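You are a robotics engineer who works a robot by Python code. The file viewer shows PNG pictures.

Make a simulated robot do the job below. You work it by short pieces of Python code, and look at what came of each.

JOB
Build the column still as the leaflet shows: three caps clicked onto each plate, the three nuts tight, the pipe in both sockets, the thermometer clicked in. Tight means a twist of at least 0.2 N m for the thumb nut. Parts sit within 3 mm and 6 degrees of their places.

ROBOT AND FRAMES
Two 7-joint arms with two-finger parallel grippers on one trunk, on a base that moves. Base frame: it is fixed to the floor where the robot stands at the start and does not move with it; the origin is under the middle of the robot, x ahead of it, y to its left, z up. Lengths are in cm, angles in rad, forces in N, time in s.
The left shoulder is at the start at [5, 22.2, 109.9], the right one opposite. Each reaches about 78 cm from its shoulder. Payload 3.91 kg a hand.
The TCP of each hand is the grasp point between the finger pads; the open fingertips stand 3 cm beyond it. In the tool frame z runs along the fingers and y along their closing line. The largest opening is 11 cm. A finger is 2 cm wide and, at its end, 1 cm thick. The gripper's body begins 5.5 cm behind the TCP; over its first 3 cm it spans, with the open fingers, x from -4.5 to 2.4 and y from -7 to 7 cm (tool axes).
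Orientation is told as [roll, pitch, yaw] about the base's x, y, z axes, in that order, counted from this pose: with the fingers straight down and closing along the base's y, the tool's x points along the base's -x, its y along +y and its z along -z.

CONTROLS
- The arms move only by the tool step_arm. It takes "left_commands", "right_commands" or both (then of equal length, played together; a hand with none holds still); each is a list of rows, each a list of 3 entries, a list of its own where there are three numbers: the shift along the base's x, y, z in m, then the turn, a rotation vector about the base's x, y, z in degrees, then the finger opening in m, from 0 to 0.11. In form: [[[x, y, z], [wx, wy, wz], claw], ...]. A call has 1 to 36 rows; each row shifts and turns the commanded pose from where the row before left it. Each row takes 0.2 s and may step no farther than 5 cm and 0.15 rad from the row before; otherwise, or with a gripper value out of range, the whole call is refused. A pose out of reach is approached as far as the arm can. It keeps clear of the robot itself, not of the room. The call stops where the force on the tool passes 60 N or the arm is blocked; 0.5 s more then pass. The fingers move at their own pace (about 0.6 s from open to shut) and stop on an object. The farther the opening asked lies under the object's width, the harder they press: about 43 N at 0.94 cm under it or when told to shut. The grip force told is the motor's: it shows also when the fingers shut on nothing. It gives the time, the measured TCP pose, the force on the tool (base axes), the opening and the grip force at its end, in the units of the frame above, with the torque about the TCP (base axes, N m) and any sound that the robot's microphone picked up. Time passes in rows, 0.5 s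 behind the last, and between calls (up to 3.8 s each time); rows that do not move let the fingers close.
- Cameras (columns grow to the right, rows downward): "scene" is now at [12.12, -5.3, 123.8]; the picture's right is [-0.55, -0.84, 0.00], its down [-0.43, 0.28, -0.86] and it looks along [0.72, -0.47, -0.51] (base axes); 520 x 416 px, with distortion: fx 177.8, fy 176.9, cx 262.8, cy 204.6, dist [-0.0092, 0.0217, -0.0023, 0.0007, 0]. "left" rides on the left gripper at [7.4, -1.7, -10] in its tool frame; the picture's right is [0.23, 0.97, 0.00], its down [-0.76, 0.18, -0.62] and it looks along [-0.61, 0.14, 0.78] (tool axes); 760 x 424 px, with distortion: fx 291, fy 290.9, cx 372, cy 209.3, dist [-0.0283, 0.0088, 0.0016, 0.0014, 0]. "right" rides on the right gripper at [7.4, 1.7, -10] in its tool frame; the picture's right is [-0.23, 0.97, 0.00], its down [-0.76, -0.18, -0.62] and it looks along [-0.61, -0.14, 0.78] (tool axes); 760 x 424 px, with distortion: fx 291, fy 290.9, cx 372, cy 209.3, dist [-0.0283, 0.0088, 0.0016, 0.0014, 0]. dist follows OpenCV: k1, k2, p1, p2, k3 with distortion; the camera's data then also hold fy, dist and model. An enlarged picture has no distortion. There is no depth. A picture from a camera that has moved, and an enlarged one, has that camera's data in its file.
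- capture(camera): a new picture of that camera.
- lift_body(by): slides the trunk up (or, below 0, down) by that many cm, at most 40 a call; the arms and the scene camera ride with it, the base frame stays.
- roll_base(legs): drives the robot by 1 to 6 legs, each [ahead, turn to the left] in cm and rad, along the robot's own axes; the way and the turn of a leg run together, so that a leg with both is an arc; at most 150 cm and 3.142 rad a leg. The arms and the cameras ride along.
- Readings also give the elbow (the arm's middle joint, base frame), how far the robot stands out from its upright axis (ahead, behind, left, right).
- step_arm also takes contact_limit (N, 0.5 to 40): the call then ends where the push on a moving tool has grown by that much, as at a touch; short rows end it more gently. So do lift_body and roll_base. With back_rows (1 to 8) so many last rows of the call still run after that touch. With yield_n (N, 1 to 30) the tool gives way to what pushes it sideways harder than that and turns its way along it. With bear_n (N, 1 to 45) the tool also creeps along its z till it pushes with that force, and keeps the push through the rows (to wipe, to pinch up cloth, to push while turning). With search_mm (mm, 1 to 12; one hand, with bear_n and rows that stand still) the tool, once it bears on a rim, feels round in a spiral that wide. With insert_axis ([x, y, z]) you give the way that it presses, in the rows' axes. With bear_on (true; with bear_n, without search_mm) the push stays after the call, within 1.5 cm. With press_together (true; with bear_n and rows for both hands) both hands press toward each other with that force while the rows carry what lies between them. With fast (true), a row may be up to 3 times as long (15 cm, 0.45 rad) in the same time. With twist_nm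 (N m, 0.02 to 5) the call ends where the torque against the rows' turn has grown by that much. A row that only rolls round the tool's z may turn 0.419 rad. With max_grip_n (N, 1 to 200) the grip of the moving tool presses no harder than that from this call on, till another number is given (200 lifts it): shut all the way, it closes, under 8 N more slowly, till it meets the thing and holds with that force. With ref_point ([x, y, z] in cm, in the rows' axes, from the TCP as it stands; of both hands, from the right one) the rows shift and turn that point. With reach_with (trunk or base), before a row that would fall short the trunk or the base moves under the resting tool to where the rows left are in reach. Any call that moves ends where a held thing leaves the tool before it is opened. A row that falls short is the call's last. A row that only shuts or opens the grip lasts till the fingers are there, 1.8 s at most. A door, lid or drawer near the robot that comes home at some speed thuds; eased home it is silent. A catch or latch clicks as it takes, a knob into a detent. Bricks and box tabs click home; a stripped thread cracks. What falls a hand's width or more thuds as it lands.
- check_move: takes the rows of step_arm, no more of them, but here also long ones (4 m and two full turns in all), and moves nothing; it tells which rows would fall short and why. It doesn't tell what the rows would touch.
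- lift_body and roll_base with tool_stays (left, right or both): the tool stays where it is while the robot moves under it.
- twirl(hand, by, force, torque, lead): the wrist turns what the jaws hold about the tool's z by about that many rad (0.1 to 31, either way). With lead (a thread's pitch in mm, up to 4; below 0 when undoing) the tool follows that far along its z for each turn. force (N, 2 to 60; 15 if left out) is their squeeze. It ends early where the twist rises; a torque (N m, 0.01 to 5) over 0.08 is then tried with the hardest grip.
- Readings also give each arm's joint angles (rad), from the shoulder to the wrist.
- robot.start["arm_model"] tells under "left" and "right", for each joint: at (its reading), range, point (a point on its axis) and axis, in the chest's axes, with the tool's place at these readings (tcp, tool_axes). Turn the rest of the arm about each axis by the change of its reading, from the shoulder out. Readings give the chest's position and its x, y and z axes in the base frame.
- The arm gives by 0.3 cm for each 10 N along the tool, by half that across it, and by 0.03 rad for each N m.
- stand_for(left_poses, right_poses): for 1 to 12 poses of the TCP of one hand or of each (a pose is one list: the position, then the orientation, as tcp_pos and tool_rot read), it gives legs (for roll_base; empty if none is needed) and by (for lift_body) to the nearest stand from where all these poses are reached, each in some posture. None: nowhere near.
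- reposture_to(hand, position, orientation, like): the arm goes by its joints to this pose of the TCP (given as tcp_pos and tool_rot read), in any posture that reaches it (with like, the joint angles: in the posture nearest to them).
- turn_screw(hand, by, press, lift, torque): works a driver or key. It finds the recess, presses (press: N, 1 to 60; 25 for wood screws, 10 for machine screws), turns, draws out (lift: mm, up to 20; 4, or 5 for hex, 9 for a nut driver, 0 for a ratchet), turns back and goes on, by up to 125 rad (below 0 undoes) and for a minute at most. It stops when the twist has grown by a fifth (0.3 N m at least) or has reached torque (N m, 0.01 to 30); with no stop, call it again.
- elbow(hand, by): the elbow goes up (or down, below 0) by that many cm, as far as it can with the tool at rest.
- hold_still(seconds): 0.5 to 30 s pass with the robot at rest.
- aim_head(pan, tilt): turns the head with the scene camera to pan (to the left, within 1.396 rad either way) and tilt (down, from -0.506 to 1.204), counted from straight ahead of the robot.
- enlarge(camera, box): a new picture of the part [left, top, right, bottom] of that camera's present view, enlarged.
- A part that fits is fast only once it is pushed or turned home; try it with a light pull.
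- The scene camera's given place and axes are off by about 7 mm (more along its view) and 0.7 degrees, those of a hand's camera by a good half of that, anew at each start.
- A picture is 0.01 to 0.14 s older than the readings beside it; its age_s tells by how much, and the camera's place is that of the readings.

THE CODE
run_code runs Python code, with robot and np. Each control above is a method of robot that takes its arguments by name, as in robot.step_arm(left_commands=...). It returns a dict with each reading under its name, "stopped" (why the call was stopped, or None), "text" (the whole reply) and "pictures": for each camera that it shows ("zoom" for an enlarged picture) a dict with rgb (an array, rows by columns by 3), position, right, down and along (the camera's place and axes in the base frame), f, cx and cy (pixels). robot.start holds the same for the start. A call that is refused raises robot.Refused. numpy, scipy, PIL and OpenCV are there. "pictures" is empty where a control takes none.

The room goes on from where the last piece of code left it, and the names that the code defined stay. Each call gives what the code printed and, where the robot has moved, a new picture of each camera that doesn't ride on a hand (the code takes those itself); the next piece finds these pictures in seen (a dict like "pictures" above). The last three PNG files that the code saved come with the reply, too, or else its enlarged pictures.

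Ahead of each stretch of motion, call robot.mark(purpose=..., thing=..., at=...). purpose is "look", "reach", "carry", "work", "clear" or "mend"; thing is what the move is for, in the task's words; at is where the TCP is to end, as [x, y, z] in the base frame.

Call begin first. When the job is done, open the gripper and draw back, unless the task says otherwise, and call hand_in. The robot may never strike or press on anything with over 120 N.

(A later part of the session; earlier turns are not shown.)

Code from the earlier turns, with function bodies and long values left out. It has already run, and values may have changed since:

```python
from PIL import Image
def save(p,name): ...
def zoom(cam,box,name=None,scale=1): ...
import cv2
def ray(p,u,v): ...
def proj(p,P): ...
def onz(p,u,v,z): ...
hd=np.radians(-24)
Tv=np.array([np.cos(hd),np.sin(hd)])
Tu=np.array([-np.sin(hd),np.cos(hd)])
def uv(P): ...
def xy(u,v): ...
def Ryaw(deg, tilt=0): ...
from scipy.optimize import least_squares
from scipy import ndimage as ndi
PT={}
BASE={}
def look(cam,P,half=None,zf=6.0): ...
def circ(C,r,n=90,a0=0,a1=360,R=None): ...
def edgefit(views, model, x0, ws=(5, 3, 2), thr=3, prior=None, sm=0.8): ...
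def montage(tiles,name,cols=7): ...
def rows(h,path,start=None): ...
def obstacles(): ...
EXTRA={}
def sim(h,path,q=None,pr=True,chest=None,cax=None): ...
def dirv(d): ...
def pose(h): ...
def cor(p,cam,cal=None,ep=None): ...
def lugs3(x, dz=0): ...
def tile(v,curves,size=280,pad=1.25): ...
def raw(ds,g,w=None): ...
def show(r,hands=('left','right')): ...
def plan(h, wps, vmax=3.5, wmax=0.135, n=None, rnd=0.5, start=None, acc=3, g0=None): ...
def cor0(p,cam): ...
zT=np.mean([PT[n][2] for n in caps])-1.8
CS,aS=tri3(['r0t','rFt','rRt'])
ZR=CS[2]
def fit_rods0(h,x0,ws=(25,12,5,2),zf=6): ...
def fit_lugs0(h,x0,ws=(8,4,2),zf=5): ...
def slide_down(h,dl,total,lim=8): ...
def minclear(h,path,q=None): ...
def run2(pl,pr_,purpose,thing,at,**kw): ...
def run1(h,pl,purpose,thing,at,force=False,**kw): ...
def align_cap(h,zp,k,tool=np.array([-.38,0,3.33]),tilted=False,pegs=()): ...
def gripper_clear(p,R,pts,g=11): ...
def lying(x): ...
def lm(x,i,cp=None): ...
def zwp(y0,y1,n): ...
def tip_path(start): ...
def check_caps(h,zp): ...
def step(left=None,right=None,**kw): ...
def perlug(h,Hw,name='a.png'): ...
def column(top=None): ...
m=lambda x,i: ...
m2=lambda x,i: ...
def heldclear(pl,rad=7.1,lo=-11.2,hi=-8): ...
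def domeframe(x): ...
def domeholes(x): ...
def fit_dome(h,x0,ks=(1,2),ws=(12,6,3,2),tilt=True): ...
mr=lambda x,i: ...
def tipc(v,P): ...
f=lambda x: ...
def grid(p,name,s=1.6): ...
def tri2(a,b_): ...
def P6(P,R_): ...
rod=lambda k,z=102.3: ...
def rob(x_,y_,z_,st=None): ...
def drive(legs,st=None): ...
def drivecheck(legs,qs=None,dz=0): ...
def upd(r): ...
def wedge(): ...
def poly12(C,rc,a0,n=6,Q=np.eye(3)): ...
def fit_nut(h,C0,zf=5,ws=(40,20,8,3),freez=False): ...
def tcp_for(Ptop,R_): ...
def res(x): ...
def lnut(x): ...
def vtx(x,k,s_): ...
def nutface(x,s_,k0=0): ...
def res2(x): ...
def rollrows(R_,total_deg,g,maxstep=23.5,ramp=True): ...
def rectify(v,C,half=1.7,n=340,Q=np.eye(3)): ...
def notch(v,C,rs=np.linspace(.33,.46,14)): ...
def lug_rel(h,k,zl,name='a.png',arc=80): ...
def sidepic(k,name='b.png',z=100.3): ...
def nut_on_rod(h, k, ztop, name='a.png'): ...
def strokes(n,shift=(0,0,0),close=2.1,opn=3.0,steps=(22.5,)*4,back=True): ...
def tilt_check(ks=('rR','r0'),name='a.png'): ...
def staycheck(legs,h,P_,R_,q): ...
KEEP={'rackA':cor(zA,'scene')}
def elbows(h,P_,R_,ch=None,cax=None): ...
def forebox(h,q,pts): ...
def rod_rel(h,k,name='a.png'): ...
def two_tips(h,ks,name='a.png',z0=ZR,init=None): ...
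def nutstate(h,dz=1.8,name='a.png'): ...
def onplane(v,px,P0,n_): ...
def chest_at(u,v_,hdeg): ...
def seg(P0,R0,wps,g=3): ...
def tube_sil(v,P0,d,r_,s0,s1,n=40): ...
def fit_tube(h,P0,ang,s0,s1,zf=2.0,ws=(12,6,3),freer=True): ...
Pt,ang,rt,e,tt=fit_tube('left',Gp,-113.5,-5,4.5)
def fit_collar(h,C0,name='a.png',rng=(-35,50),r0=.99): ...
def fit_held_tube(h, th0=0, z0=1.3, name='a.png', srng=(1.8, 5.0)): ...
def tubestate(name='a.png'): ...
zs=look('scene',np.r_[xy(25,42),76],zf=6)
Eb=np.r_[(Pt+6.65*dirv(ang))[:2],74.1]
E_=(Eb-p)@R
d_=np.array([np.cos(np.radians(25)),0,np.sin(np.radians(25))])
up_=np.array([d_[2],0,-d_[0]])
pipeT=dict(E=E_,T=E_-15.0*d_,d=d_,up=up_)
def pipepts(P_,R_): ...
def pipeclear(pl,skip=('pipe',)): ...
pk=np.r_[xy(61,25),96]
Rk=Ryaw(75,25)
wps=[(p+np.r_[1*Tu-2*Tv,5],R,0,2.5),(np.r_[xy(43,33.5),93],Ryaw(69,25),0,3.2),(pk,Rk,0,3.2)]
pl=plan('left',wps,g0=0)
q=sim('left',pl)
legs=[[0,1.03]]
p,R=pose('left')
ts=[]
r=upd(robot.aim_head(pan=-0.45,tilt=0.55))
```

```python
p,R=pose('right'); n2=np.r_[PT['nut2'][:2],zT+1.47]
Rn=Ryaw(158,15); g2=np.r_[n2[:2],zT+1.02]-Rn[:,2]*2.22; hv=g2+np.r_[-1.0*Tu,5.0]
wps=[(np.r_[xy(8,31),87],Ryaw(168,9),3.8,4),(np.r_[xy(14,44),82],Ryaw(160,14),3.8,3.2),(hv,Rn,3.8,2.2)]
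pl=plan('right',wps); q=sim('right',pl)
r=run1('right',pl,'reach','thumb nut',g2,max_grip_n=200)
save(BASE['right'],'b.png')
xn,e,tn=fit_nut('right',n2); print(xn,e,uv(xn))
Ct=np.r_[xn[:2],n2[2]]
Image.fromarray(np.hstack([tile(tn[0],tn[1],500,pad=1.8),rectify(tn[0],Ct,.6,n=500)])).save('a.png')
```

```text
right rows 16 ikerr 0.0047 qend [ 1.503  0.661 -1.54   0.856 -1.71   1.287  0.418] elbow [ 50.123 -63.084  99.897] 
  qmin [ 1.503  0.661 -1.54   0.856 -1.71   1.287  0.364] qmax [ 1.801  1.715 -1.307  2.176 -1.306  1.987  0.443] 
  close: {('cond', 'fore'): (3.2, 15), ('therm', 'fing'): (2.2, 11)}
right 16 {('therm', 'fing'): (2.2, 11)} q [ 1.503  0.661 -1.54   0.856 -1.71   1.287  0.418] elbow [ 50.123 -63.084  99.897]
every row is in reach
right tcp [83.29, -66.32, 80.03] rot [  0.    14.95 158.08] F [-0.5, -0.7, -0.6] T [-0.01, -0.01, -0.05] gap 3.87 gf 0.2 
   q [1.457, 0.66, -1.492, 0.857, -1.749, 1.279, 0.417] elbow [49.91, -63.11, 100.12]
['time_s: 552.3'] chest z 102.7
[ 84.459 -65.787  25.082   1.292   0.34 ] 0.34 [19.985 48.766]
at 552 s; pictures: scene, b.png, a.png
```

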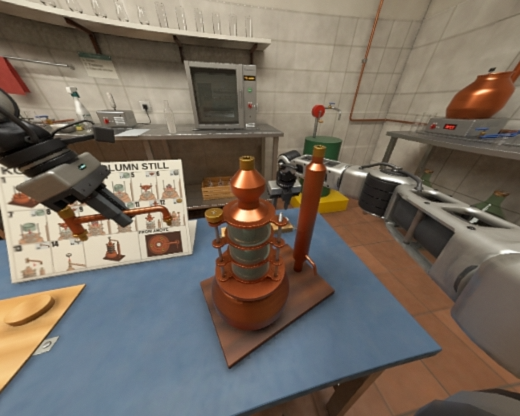

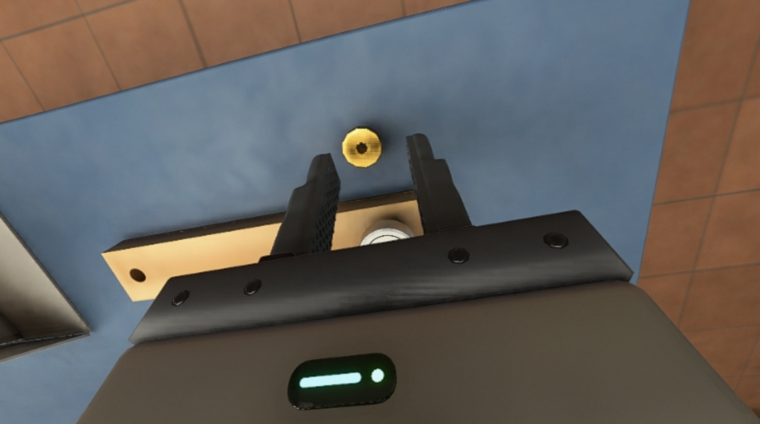

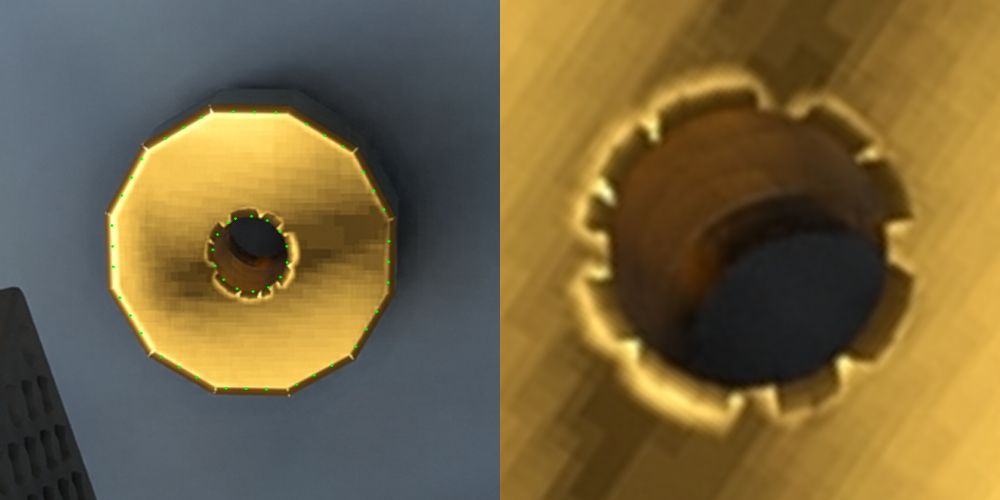

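```python
Rn=Ryaw(182.8,14); gp=np.r_[xn[:2],zT+1.05]-Rn[:,2]*2.28
pl=plan('right',[(gp-Rn[:,2]*1.0+[0,0,1.0],Rn,3.6,1.8),(gp,Rn,3.4,1.0)]); q=sim('right',pl)
r=step(right=rows('right',pl),contact_limit=5); show(r,['right'])
p,R=pose('right'); xn2,e,tn=fit_nut('right',np.r_[xn[:2],n2[2]],zf=4,ws=(20,8,3)); print(p,xn2,e,(np.r_[xn2[:2],zT+1.0]-p)@R)
montage([tile(tn[0],tn[1],500,pad=1.8)],'a.png',cols=1)
```

```text
right rows 9 ikerr 0.0001 qend [ 1.367  0.58  -1.45   0.658 -1.642  1.2   -0.162] elbow [ 51.14  -61.113  97.691] 
  qmin [ 1.367  0.58  -1.49   0.658 -1.744  1.2   -0.162] qmax [ 1.456  0.653 -1.45   0.841 -1.642  1.276  0.388] 
  close: {('cond', 'fore'): (2.3, 8), ('therm', 'body'): (3.6, 8), ('therm', 'fing'): (2.5, 8), ('therm', 'bump'): (3.1, 8)}
right tcp [83.96, -65.84, 75.33] rot [  -0.23   13.87 -177.22] F [0.3, 0.7, -0.3] T [0.0, 0.01, 0.0] gap 3.37 gf 0.0 
   q [1.368, 0.585, -1.445, 0.668, -1.644, 1.206, -0.155] elbow [51.04, -61.45, 97.62]
['time_s: 555.2'] chest z 102.7
[ 83.905 -65.788  75.403] [ 84.378 -65.85   24.904   1.322   0.357] 0.32 [-0.109  0.087  2.39 ]
at 555 s; pictures: scene, a.png
```

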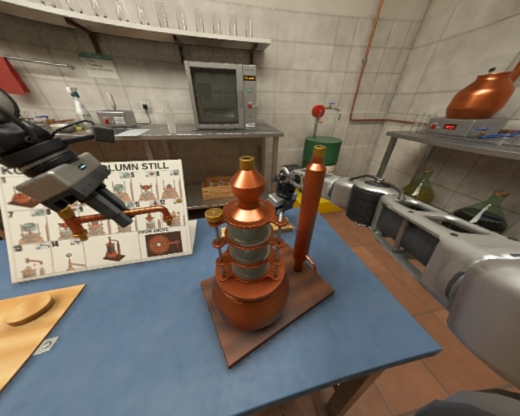

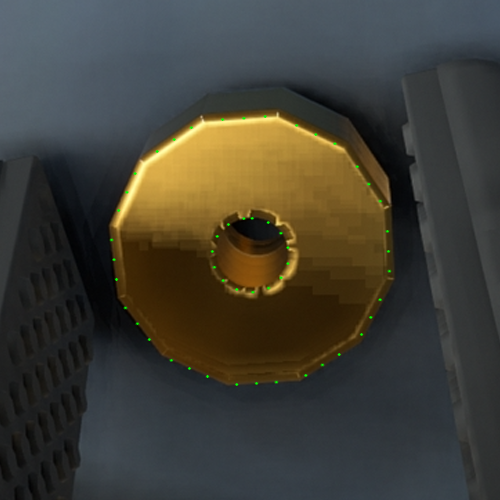

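```python
d=R@np.array([-.08,.085,.14])
r=step(right=raw([d,(0,0,0)],3.1)+raw([(0,0,0)],0),max_grip_n=200); show(r,['right'])
p,R=pose('right'); xn3,e,tn=fit_nut('right',np.r_[xn2[:2],n2[2]],zf=4,ws=(20,8,3)); nutT=(np.r_[xn3[:2],n2[2]]-p)@R; nutAx=np.array([0,0,1.])@R; print(nutT,nutAx,e)
montage([tile(tn[0],tn[1],500,pad=1.8)],'a.png',cols=1); KEEP['nutref']=zoom('right',[320,120,440,187])['rgb']
tiltN=np.degrees(np.arcsin(nutAx[0])); print(tiltN)
Rr=Ryaw(250,tiltN); hv=tcp_for(np.r_[PT['rRt'][:2],ZR+2.6+1.5],Rr); print(hv,uv(hv))
EXTRA['lefthand']=(np.vstack([pipepts(*pose('left')),pose('left')[0]+np.array([[0,0,0],[0,0,6],[0,0,12]])]),4.0)
wps=[(p+np.r_[-.6*Tu,3],R,0,1.6),(np.r_[xy(12,42),83],Ryaw(190,tiltN),0,3.2),(np.r_[xy(7,22),93],Ryaw(212,tiltN),0,3.8),(np.r_[xy(16,7),103],Ryaw(238,tiltN),0,3.8),(hv+np.r_[-3*Tu-2*Tv,.3],Rr,0,3.2),(hv,Rr,0,1.8)]
pl=plan('right',wps,g0=0); q=sim('right',pl); print(robot.check_move(right_commands=rows('right',pl))['text'][:300])
```

```text
right tcp [83.76, -66.0, 75.11] rot [  -0.23   13.87 -177.22] F [-0.5, 0.3, -0.6] T [0.0, 0.0, -0.01] gap 2.43 gf 42.5 
   q [1.365, 0.588, -1.445, 0.667, -1.644, 1.203, -0.161] elbow [50.96, -61.26, 97.39]
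['time_s: 556.2', 'left_mean force: [0.0, 0.04, -1.32]', 'right_mean force: [-0.09, -0.08, 0.42]'] chest z 102.7
[ 0.129 -0.05   1.829] [ 0.239 -0.003 -0.971] 0.24
13.854072056666087
[ 56.049 -41.846 106.173] [30.301 13.074]
right rows 26 ikerr 0.0001 qend [ 1.867  0.916 -1.085  2.038 -1.002  1.854 -0.072] elbow [ 42.778 -67.6   109.289] 
  qmin [ 1.368  0.59  -1.444  0.663 -1.642  1.209 -0.377] qmax [ 1.875  1.672 -0.997  2.29  -0.858  1.91  -0.072] 
  close: {('cond', 'fore'): (2.5, 0), ('cond', 'cam'): (3.2, 14), ('rods', 'fing'): (2.5, 25), ('therm', 'body'): (3.8, 0), ('therm', 'fing'): (2.1, 4), ('therm', 'bump'): (3.3, 0), ('dome', 'fing'): (1.6, 25)}
every row is in reach
at 556 s; pictures: scene, a.png
```

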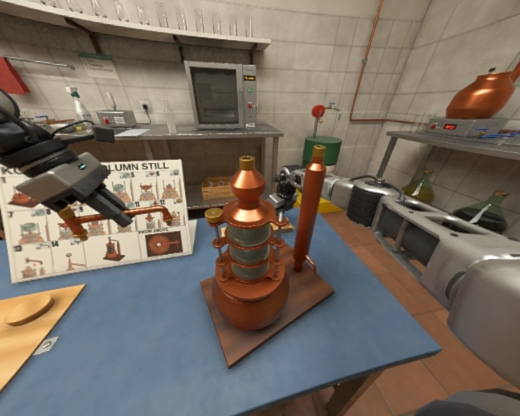

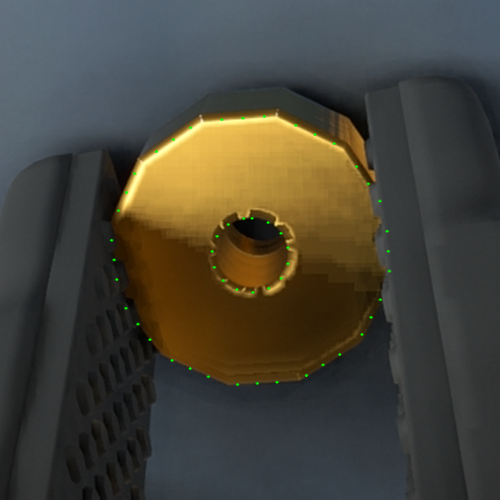

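```python
r=run1('right',pl,'carry','thumb nut',tcp_for(np.r_[PT['rRt'][:2],98.8+1.85],Rr))
save(BASE['right'],'b.png')
Image.fromarray(np.hstack([KEEP['nutref'],zoom('right',[320,120,440,187])['rgb']])).save('c.png')
```

```text
right 26 {('cond', 'fore'): (2.5, 0), ('rods', 'fing'): (2.5, 25), ('therm', 'fing'): (2.1, 4), ('dome', 'fing'): (1.6, 25)} q [ 1.867  0.916 -1.085  2.038 -1.002  1.854 -0.072] elbow [ 42.778 -67.6   109.289]
every row is in reach
right tcp [56.2, -41.62, 106.04] rot [   0.34   13.92 -110.47] F [0.6, 0.7, -0.4] T [0.0, 0.03, -0.02] gap 2.43 gf 42.7 
   q [1.887, 0.915, -1.103, 2.039, -1.0, 1.843, -0.066] elbow [42.85, -67.53, 109.15]
['time_s: 561.7'] chest z 102.29
at 562 s; pictures: scene, b.png, c.png
```

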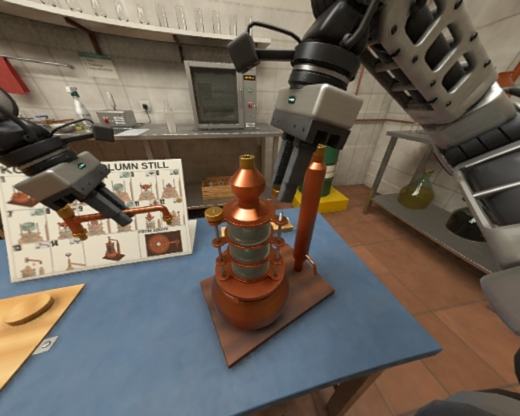

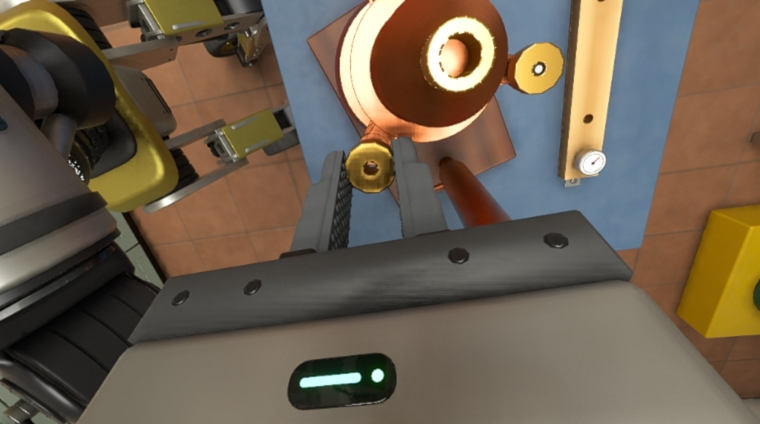

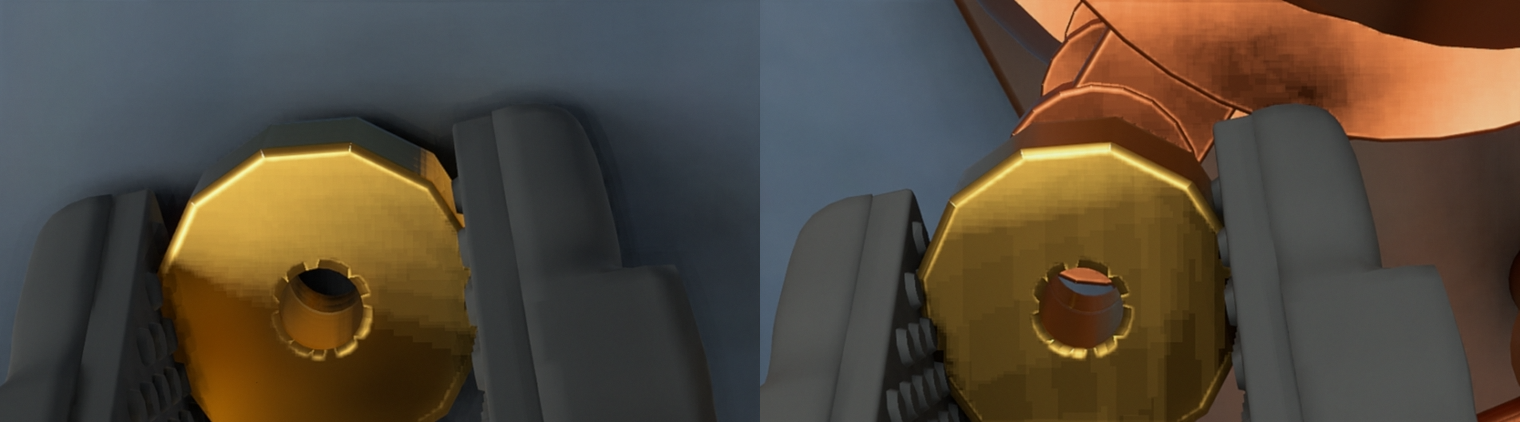

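```python
h='right'; p,R=pose(h)
def geoS(x):
    L=lugs3(x); return dict(F=L[2],R=L[1],O=L[0],fl=np.array(x[:3])+[x[4],x[5],-1.53],so=np.array(x[:3])+[x[4],x[5],7.65])
x0=np.r_[CS[:2],ZR,85.6,0,0]; g=geoS(x0)
V=[cor0(look(h,g['F'],zf=6),h),cor0(look(h,g['so'],zf=4),h),cor0(look(h,g['fl']+4.56*dirv(200),zf=3),h)]
xs,e,n=edgefit([V[1]],lambda x,i:[circ([x[0],x[1],g['so'][2]],1.08,80)],g['so'][:2],ws=(30,15,6),thr=6); x0[:2]+=xs-g['so'][:2]; print(xs-g['so'][:2])
def mm(x,i):
    g=geoS(x)
    if i==0: return [circ(g['F'],.2,60)]
    if i==1: return [circ(g['so'],1.075,80)]
    a1=np.radians(np.linspace(120,185,40)); a2=np.radians(np.linspace(228,285,40)); a3=np.radians(np.linspace(30,110,30))
    return [g['fl']+4.56*np.c_[np.cos(a),np.sin(a),0*a] for a in (a1,a2)]+[g['R']+[x[4],x[5],-1.53]+1.075*np.c_[np.cos(a3),np.sin(a3),0*a3]]
x,e,n=edgefit(V,mm,x0,ws=(12,7,4,2),thr=5,prior=[9,9,.3,.1,.02,.02]); print(x,e)
vn=cor0(look(h,p+R@nutT,zf=5),h); Cn=p+R@nutT
xb,e2,n=edgefit([vn],lambda x,i:[circ([x[0],x[1],Cn[2]],.335,40)],Cn[:2],ws=(8,4,2),thr=4); Cn=np.r_[xb,Cn[2]]; print('nutT',(Cn-p)@R,R@nutAx)
dl=geoS(x)['R']-(Cn-R@nutAx*1.55); print('delta',dl)
montage([tile(V[i],mm(x,i),450,pad=[3,1.3,1.1][i]) for i in range(3)],'a.png',cols=3)
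zs=look('scene',np.r_[PT['rRt'][:2],102],zf=6); grid(zs,'b.png',s=2.4); zc=cor(zs,'scene'); print(zc['right'],zc['position'])
```

```text
[-0.11   0.039]
[ 61.384 -38.643 100.525  85.769   0.073  -0.052] 0.42
nutT [ 0.076 -0.064  1.815] [-0.007  0.001  1.   ]
delta [-0.272 -0.091 -2.357]
[-0.583 -0.812  0.018] [ 39.433 -25.366 115.46 ]
at 562 s; pictures: a.png, b.png
```

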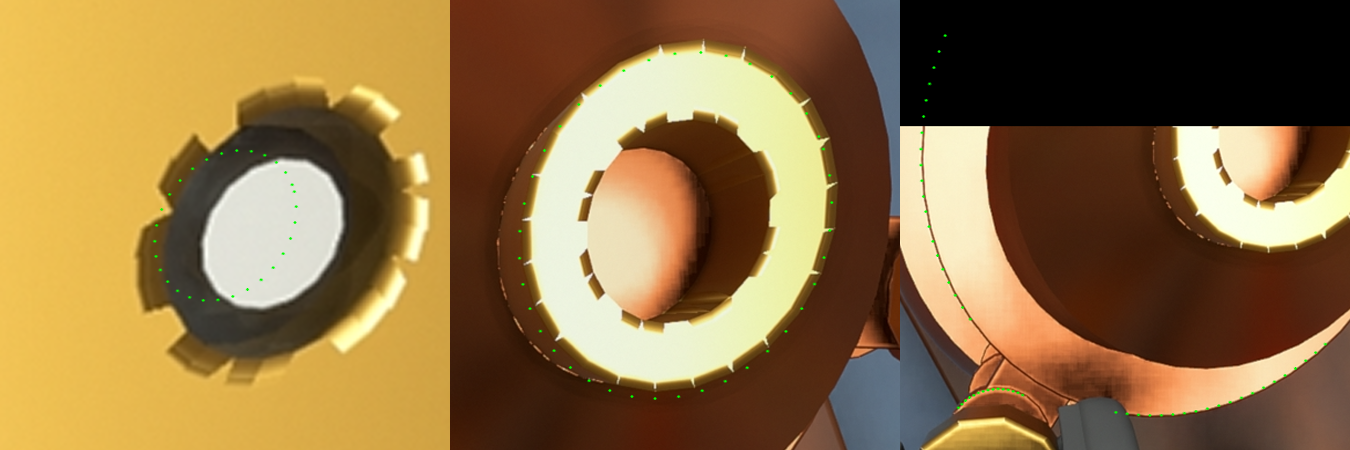

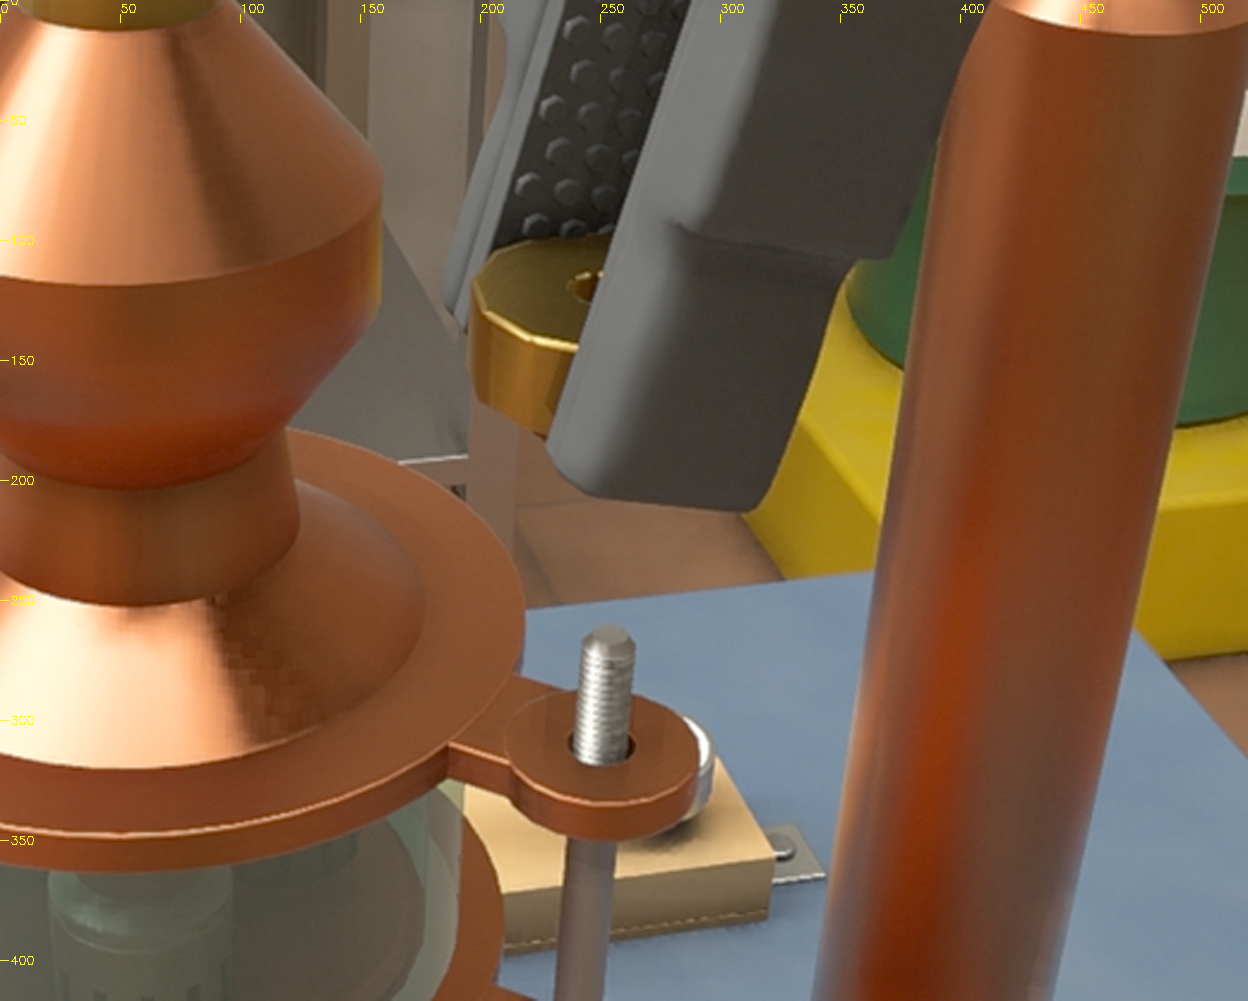

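```python
def bestcirc(v,P0,r_,span=.15,ws=(6,3,2),n=60):
    best=None
    for dx in np.arange(-span,span+.01,span/2):
        for dy in np.arange(-span,span+.01,span/2):
            x,e,k=edgefit([v],lambda x,i:[circ([x[0],x[1],P0[2]],r_,n)],P0[:2]+[dx,dy],ws=ws,thr=4)
            U=proj(v,circ([x[0],x[1],P0[2]],r_,n)); G=np.hypot(*np.gradient(ndi.gaussian_filter(v['rgb'].astype(float).mean(2),1.2)))
            sc=-np.percentile(ndi.map_coordinates(G,[U[:,1],U[:,0]],order=1),30)
            if best is None or sc<best[0]: best=(sc,x,e)
    return np.r_[best[1],P0[2]],best[2]
g=geoS(x); cF,e=bestcirc(V[0],g['F']+[.08,-.08,0],.2); print(cF-g['F'],e)
xs,e,n=edgefit([V[1]],lambda x,i:[circ([x[0],x[1],g['so'][2]],x[2],80)],np.r_[g['so'][:2],1.04],ws=(8,4,2),thr=6); print(xs[:2]-g['so'][:2],xs[2],e)
x1=x.copy(); x1[:2]+=(cF-g['F'])[:2]*.5; x1[2]-=.15; x1[4:]=0
f=lambda y:np.r_[proj(V[0],geoS(y)['F'])[0]-proj(V[0],cF)[0],(proj(V[1],geoS(y)['so'])[0]-proj(V[1],np.r_[xs[:2],g['so'][2]])[0])*.3,(y[3]-85.6)*30,y[4:]*300,(y[2]-100.35)*5]
x1=least_squares(f,x1).x; print(x1)
x2,e,n=edgefit(V,mm,x1,ws=(5,3,2),thr=5,prior=[9,9,.3,.1,.02,.02]); print(x2,e)
dl=geoS(x2)['R']-(Cn-R@nutAx*1.55); print('delta',dl,'along head-camera right',dl[:2]@zc['right'][:2])
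montage([tile(V[i],mm(x2,i),450,pad=[3,1.3,1.1][i]) for i in range(3)],'a.png',cols=3)
Pr=onz(zc,608/2.4,636/2.4,ZR); o,d=ray(zc,603/2.4,287/2.4); Pn=o+d*((Pr-o)[:2]@d[:2])/(d[:2]@d[:2]); print('scene: rod-nut',Pr-Pn)
```

```text
[ 0.107 -0.096  0.   ] 0.2
[0.041 0.043] 1.019918435438802 0.42
[ 61.469 -38.697 100.609  85.59    0.      0.001]
[ 61.471 -38.722 100.583  85.727   0.005   0.031] 0.27
delta [-0.188 -0.166 -2.298] along head-camera right 0.24450328144126418
scene: rod-nut [-0.234 -0.255 -4.115]
at 562 s; pictures: a.png
```

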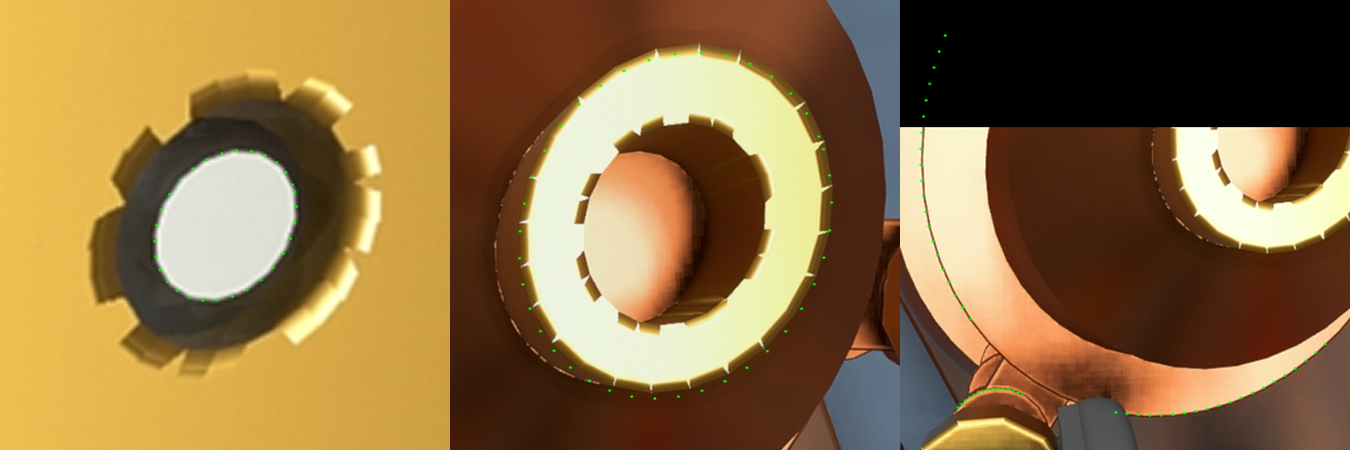

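```python
import inspect
print(pose('right'),pose('left'))
print(list(KEEP.keys()))
print({k:np.round(v,2) for k,v in PT.items()})
```

```text
(array([ 56.12 , -41.657, 106.176]), array([[ 0.337,  0.937,  0.087],
       [ 0.91 , -0.348,  0.224],
       [ 0.24 ,  0.003, -0.971]])) (array([ 79.364, -19.467,  95.763]), array([[-0.245, -0.963, -0.116],
       [-0.872,  0.271, -0.407],
       [ 0.423,  0.002, -0.906]]))
['rackA', 'pipe_ref', 'pipeside', 'nutref']
{'A0': array([66.68,  7.35, 74.61]), 'A1': array([76.26,  3.32, 74.61]), 'A2': array([74.96, 13.63, 74.61]), 'B0': array([73.67, 23.97, 74.61]), 'B1': array([83.26, 19.95, 74.62]), 'B2': array([81.95, 30.26, 74.62]), 'C0': array([81.45,  1.12, 74.61]), 'C2': array([89.71,  7.42, 74.6 ]), 'D0': array([88.47, 17.79, 74.63]), 'trayNR': array([65.82,  4.56, 72.25]), 'trayNL': array([77.57, 32.39, 72.25]), 'trayFR': array([90.06, -5.48, 72.25]), 'scrL': array([89.9 , 28.32, 72.36]), 'scrR': array([77.37, -1.64, 72.18]), 'D1': array([98.05, 13.72, 74.61]), 'Dtop': array([94.35, 18.45, 83.84]), 'C1': array([91.03, -2.89, 74.61]), 'cap1': array([103.19,  12.67,  73.86]), 'r0b': array([ 62.06, -32.72,  84.57]), 'rFb': array([ 66.55, -42.11,  84.57]), 'rRb': array([ 56.2 , -41.3 ,  84.56]), 'r0t': array([ 62.06, -32.72, 100.33]), 'rFt': array([ 66.56, -42.1 , 100.33]), 'rRt': array([ 56.19, -41.3 , 100.33]), 'condt': array([ 60.56, -53.88, 107.87]), 'pipet': array([ 86.4 , -44.4 ,  80.17]), 'nut1': array([ 95.89, -41.64,  73.59]), 'therm': array([ 78.2 , -63.74,  76.46]), 'cap5': array([ 85.49, -36.01,  73.86]), 'cap2': array([ 81.66, -24.42,  73.86]), 'cap8': array([ 55.26, -65.92,  73.86]), 'cap9': array([ 48.01, -67.36,  73.85]), 'boardNL': array([ 52.56, -28.13,  73.5 ]), 'boardFL': array([ 72.08, -29.57,  73.5 ]), 'boardNR':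 array([ 50.46, -56.77,  73.52]), 'scrP': array([ 87.64, -41.47,  72.19]), 'cap7': array([ 63.44, -71.61,  73.86]), 'cap6': array([ 76.93, -73.41,  73.85]), 'nut2': array([ 84.42, -65.75,  73.51]), 'cap3': array([ 72.78, -19.09,  73.86]), 'cap4': array([ 65.85, -16.54,  73.86]), 'leafBR': array([ 84.44, -30.91,  72.41]), 'leafBL': array([100.02,   7.6 ,  73.07]), 'leafTL': array([114.22,   2.13,  98.56]), 'leafTR': array([ 99.9 , -37.55,  98.06]), 'pegA0': array([74.51,  8.35, 76.23]), 'pegA1': array([71.49,  9.62, 76.23]), 'pegA2': array([71.89,  6.33, 76.23]), 'fl1': array([75.21,  6.26, 81.01]), 'fl2': array([69.51,  8.7 , 81.04]), 'h0': array([ 61.97, -32.84, 103.65]), 'hF': array([ 66.42, -42.22, 103.65]), 'hR': array([ 56.06, -41.4 , 103.6 ]), 'g1': array([68.18, -6.14, 72.06]), 'g2': array([ 82.47, -13.25,  72.06]), 'g3': array([ 40.95, -60.17,  72.06]), 'domet': array([ 61.61, -38.7 , 107.98]), 'nut3': array([113.54,   6.78,  73.51])}
at 562 s; pictures: none, as the robot has not moved
```

```python
p,R=pose('right')
robot.mark(purpose='carry',thing='third thumb nut',at=[55.98,-41.85,103.95])
r=step(right=raw([(-0.12,-0.13,-0.6),(-0.10,-0.10,-0.9),(0,0,-0.6)],0),contact_limit=5)
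show(r,('right',))
sidepic('rR')
```

```text
right tcp [55.8, -41.95, 103.79] rot [   0.34   13.92 -110.47] F [0.3, 0.1, 0.3] T [0.0, -0.02, 0.03] gap 2.43 gf 43.1 
   q [1.84, 0.955, -1.11, 2.101, -1.028, 1.806, -0.073] elbow [42.07, -68.15, 108.25]
['time_s: 563.0'] chest z 102.29
at 563 s; pictures: scene, b.png
```

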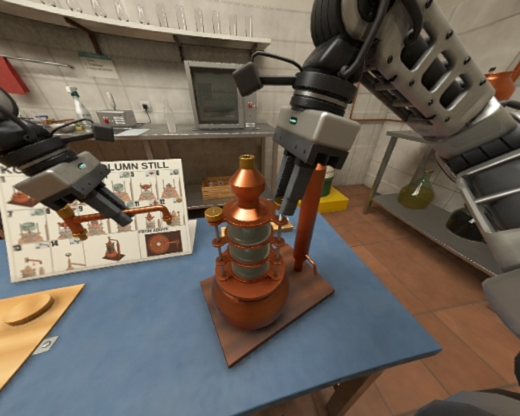

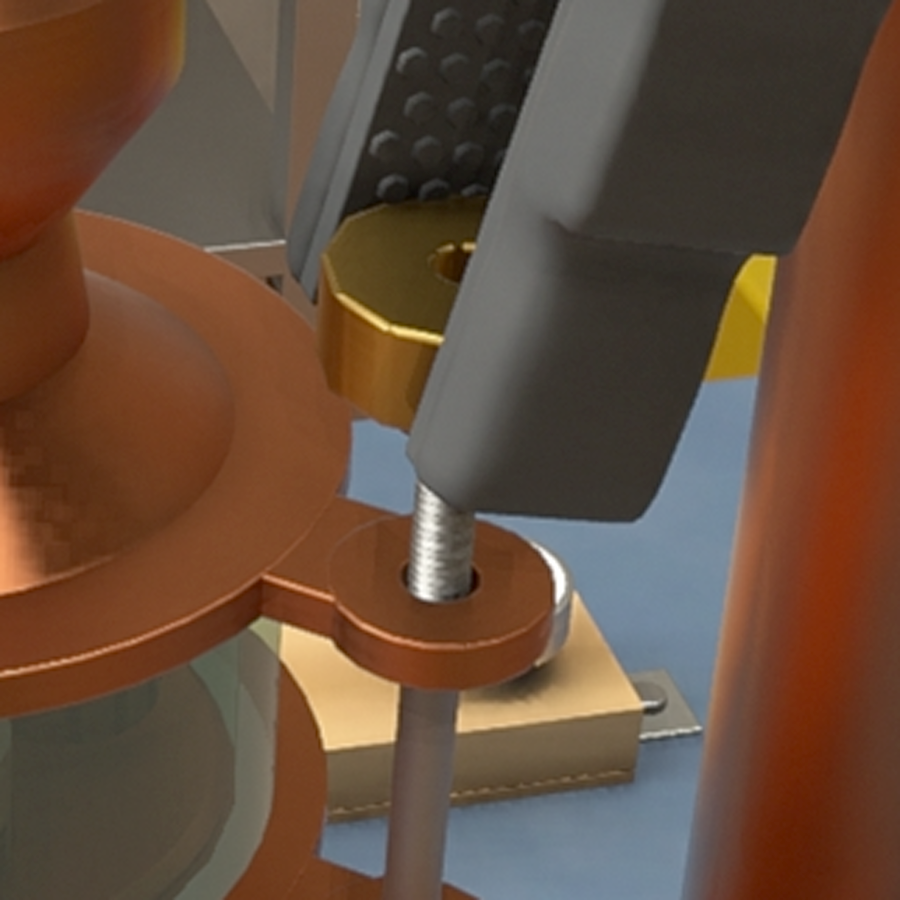

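```python
print(pose('right'))
d=nutstate('right',dz=1.8)
zoom('right',[200,100,560,330],'b.png',scale=2)
```

```text
(array([ 55.799, -42.001, 104.102]), array([[ 0.336,  0.938,  0.089],
       [ 0.911, -0.347,  0.223],
       [ 0.24 ,  0.006, -0.971]]))
nut-tcp [-0.167  0.24  -1.8  ] tool [-0.27  -0.251  1.786] r 1.374 ang 19.0 0.49 cam dir 47.0 tan 0.34
at 563 s; pictures: a.png, b.png
```

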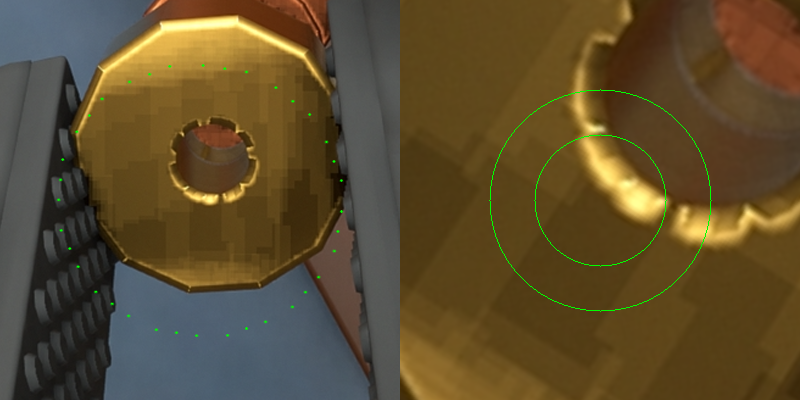

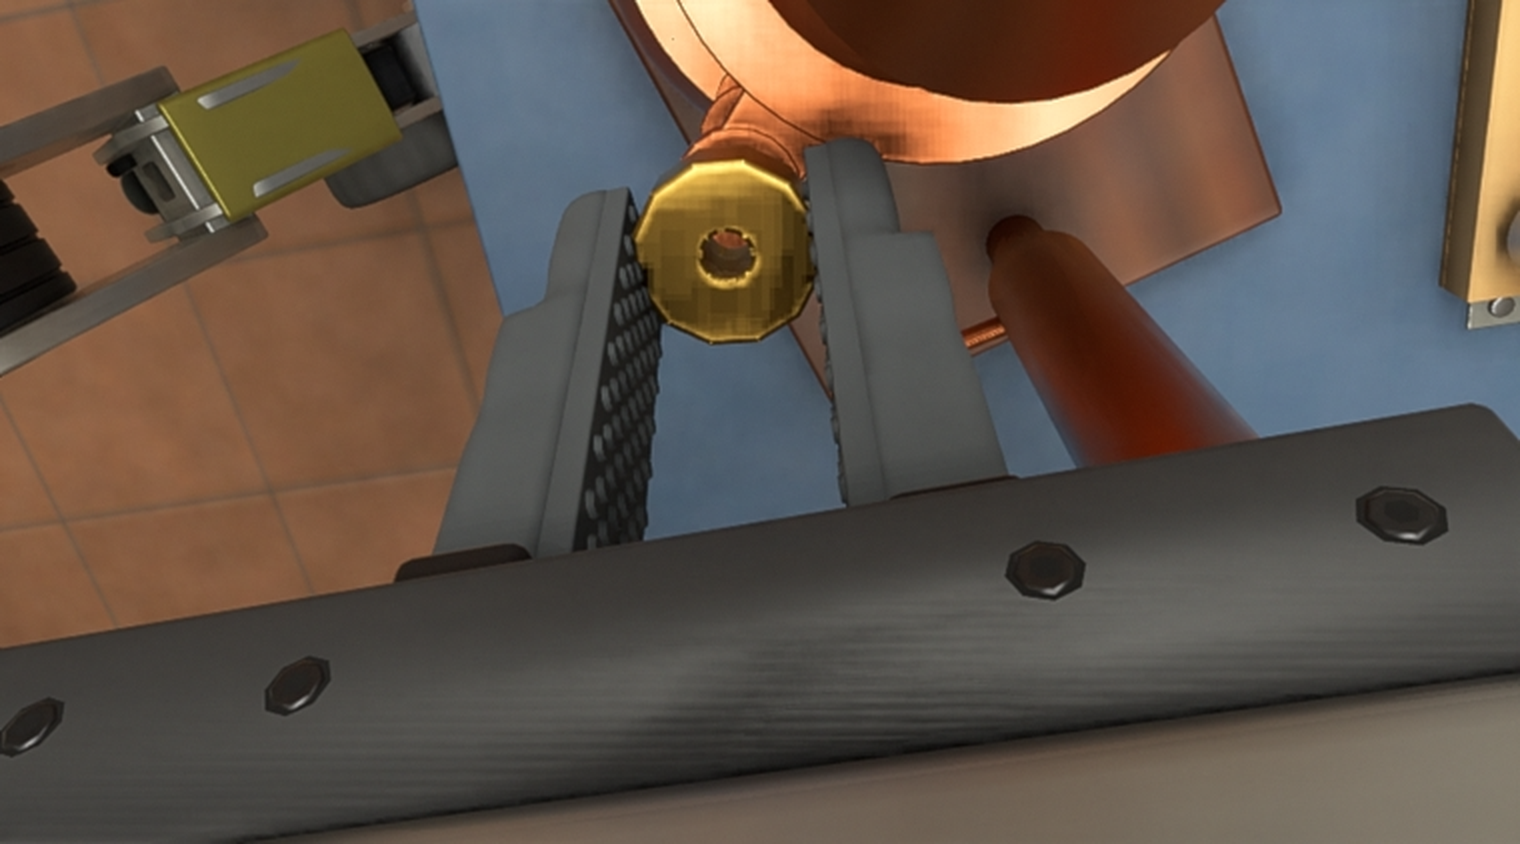

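```python
robot.mark(purpose='carry',thing='third thumb nut',at=[55.85,-41.95,102.4])
r=step(right=raw([(0,0,-0.25)]*8,0),contact_limit=4)
show(r,('right',)); print(r['stopped']); print(pose('right')[0])
sidepic('rR')
zoom('right',[310,150,420,240],'a.png',scale=2)
```

```text
right tcp [55.99, -41.98, 102.3] rot [   0.23   13.92 -110.47] F [0.0, -0.1, 0.8] T [-0.04, 0.06, 0.0] gap 2.43 gf 42.7 
   q [1.801, 0.974, -1.119, 2.136, -1.059, 1.777, -0.08] elbow [41.62, -68.5, 107.51]
['time_s: 565.3', "stopped in row 8 (right hand): the force on the tool changed by as much as was asked; the commanded pose now lies on the row's line, as far along as the tool got"] chest z 102.29
stopped in row 8 (right hand): the force on the tool changed by as much as was asked; the commanded pose now lies on the row's line, as far along as the tool got
[ 56.044 -41.909 102.427]
at 565 s; pictures: scene, b.png, a.png
```

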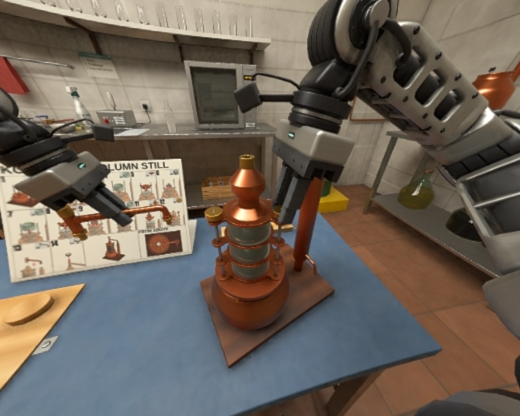

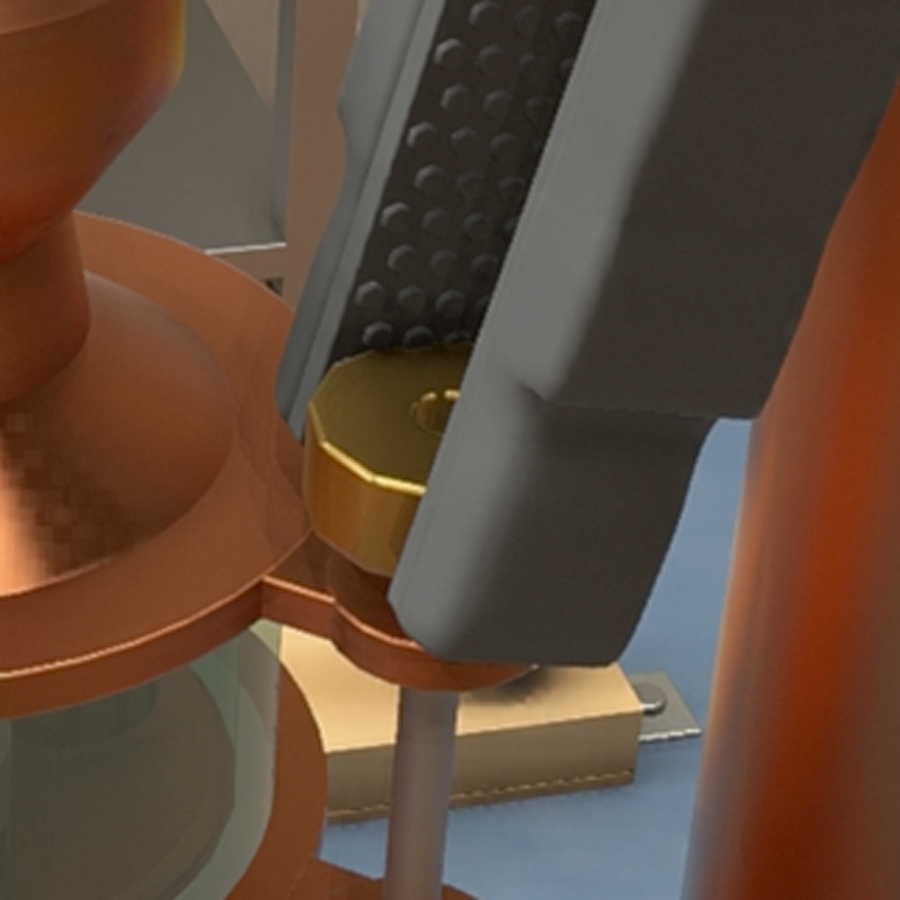

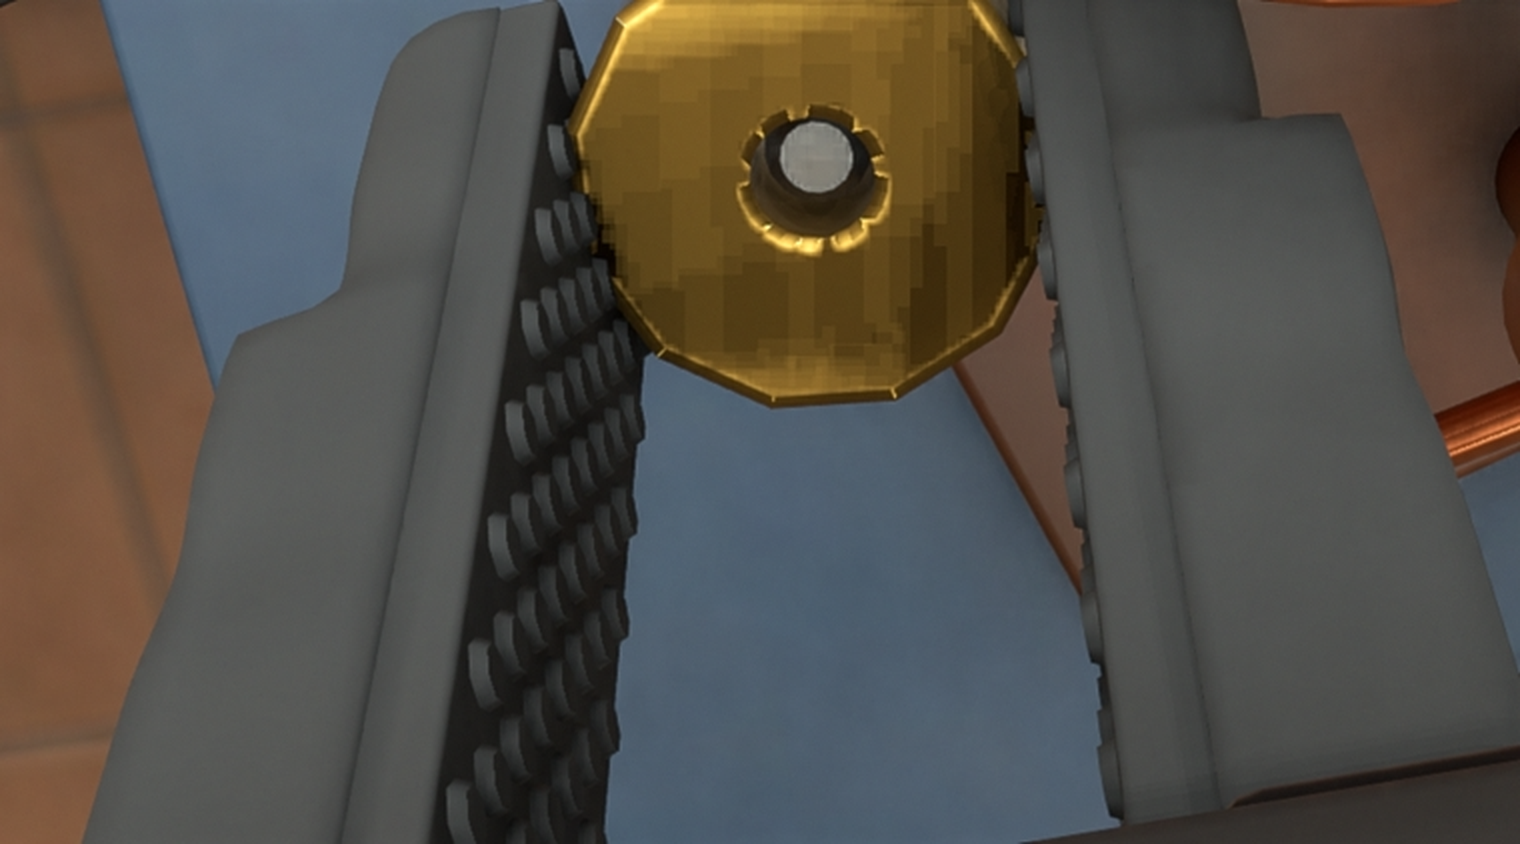

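```python
p,R=pose('right'); Cn=p+R@nutT; print(Cn, R@nutAx)
R1=Ryaw(249.5,0); p1=Cn+[0,0,1.80]
print(p1-p)
from scipy.spatial.transform import Rotation as Rot
w=Rot.from_matrix(R1@R.T).as_rotvec(degrees=True); print(w)
```

```text
[ 56.202 -41.363 100.683] [-0.008  0.001  1.   ]
[0.159 0.546 0.057]
[-13.019   5.137  -0.197]
at 565 s; pictures: none, as the robot has not moved
```

```python
robot.mark(purpose='work',thing='third thumb nut',at=[float(x) for x in p1])
d=p1-p
rw=[[[0,0,0],[0,0,0],0.030]]+[[list(map(float,d*f/100)),list(map(float,w*f)),0.030] for f in (.25,.5,.25)]
r=step(right=rw); show(r,('right',)); print(pose('right'))
dd=nutstate('right',1.8); sidepic('rR')
```

```text
right tcp [56.0, -41.47, 102.45] rot [   0.      0.23 -110.24] F [-0.2, 0.3, 0.3] T [-0.01, -0.01, -0.02] gap 3.0 gf 0.0 
   q [1.943, 0.82, -1.286, 2.073, -1.054, 1.908, -0.012] elbow [44.88, -65.8, 110.58]
['time_s: 566.7'] chest z 102.29
(array([ 56.024, -41.325, 102.373]), array([[ 0.347,  0.938,  0.   ],
       [ 0.938, -0.347,  0.004],
       [ 0.004, -0.001, -1.   ]]))
nut-tcp [ 0.071  0.044 -1.8  ] tool [0.058 0.054 1.8  ] r 1.326 ang 1.8 0.4 cam dir 57.0 tan 0.59
at 567 s; pictures: scene, a.png, b.png
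```

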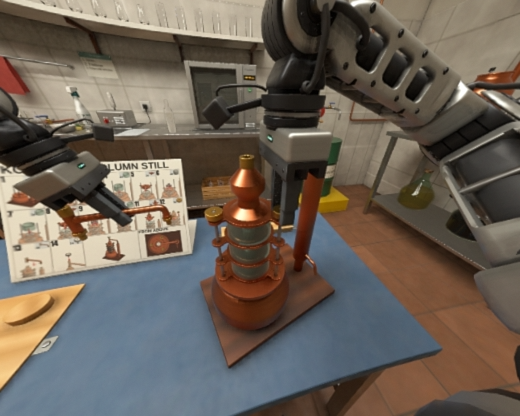

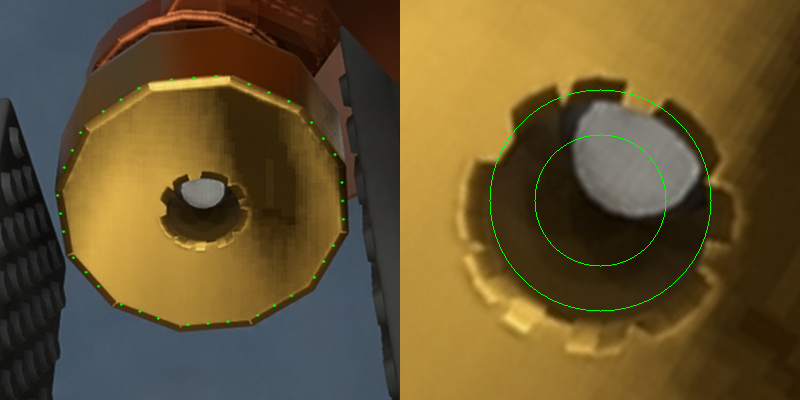

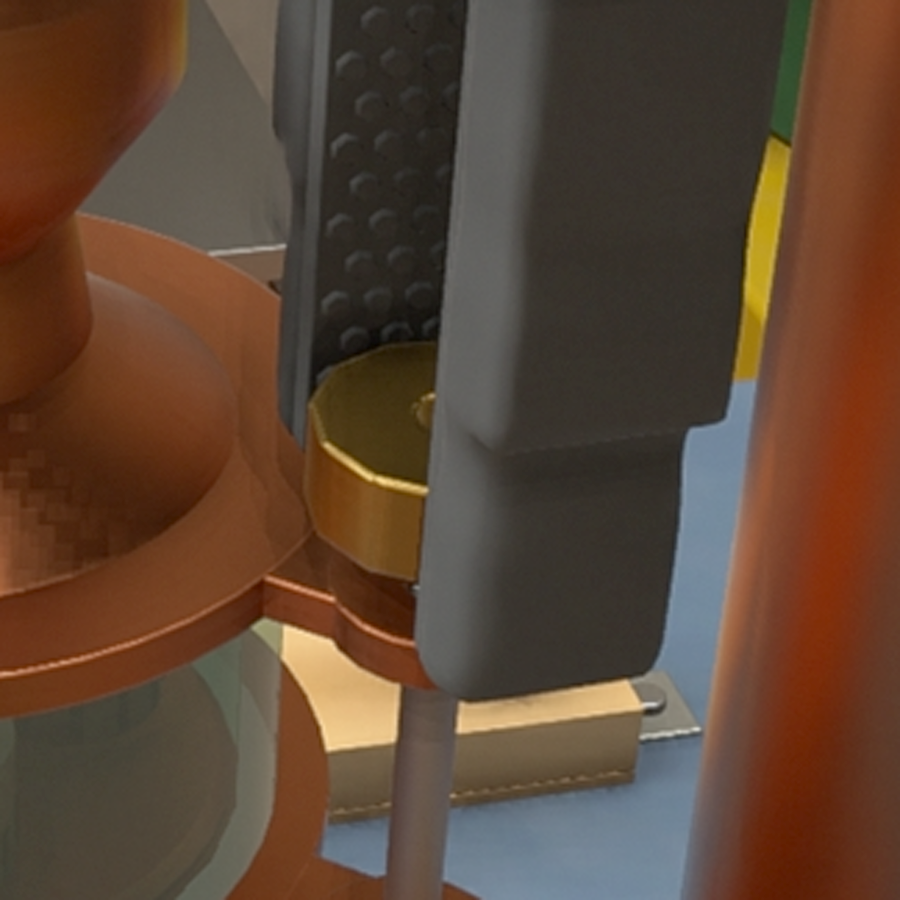

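```python
rw=strokes(3,shift=(0.05,0.03,-0.03))
print(robot.check_move(right_commands=rw)['text'])
p,R=pose('right')
pl=[(p,Ryaw(y,0),0.03) for y in np.linspace(249.5,159.5,9)]
print(minclear('right',pl))
```

```text
every row is in reach
right 9 {('rods', 'fing'): (1.0, 0), ('dome', 'body'): (0.8, 8), ('dome', 'fing'): (0.5, 8)} q [ 2.151  0.839 -1.523  2.074 -0.988  1.788  1.49 ] elbow [ 42.662 -65.858 114.094]
False
at 567 s; pictures: scene
```

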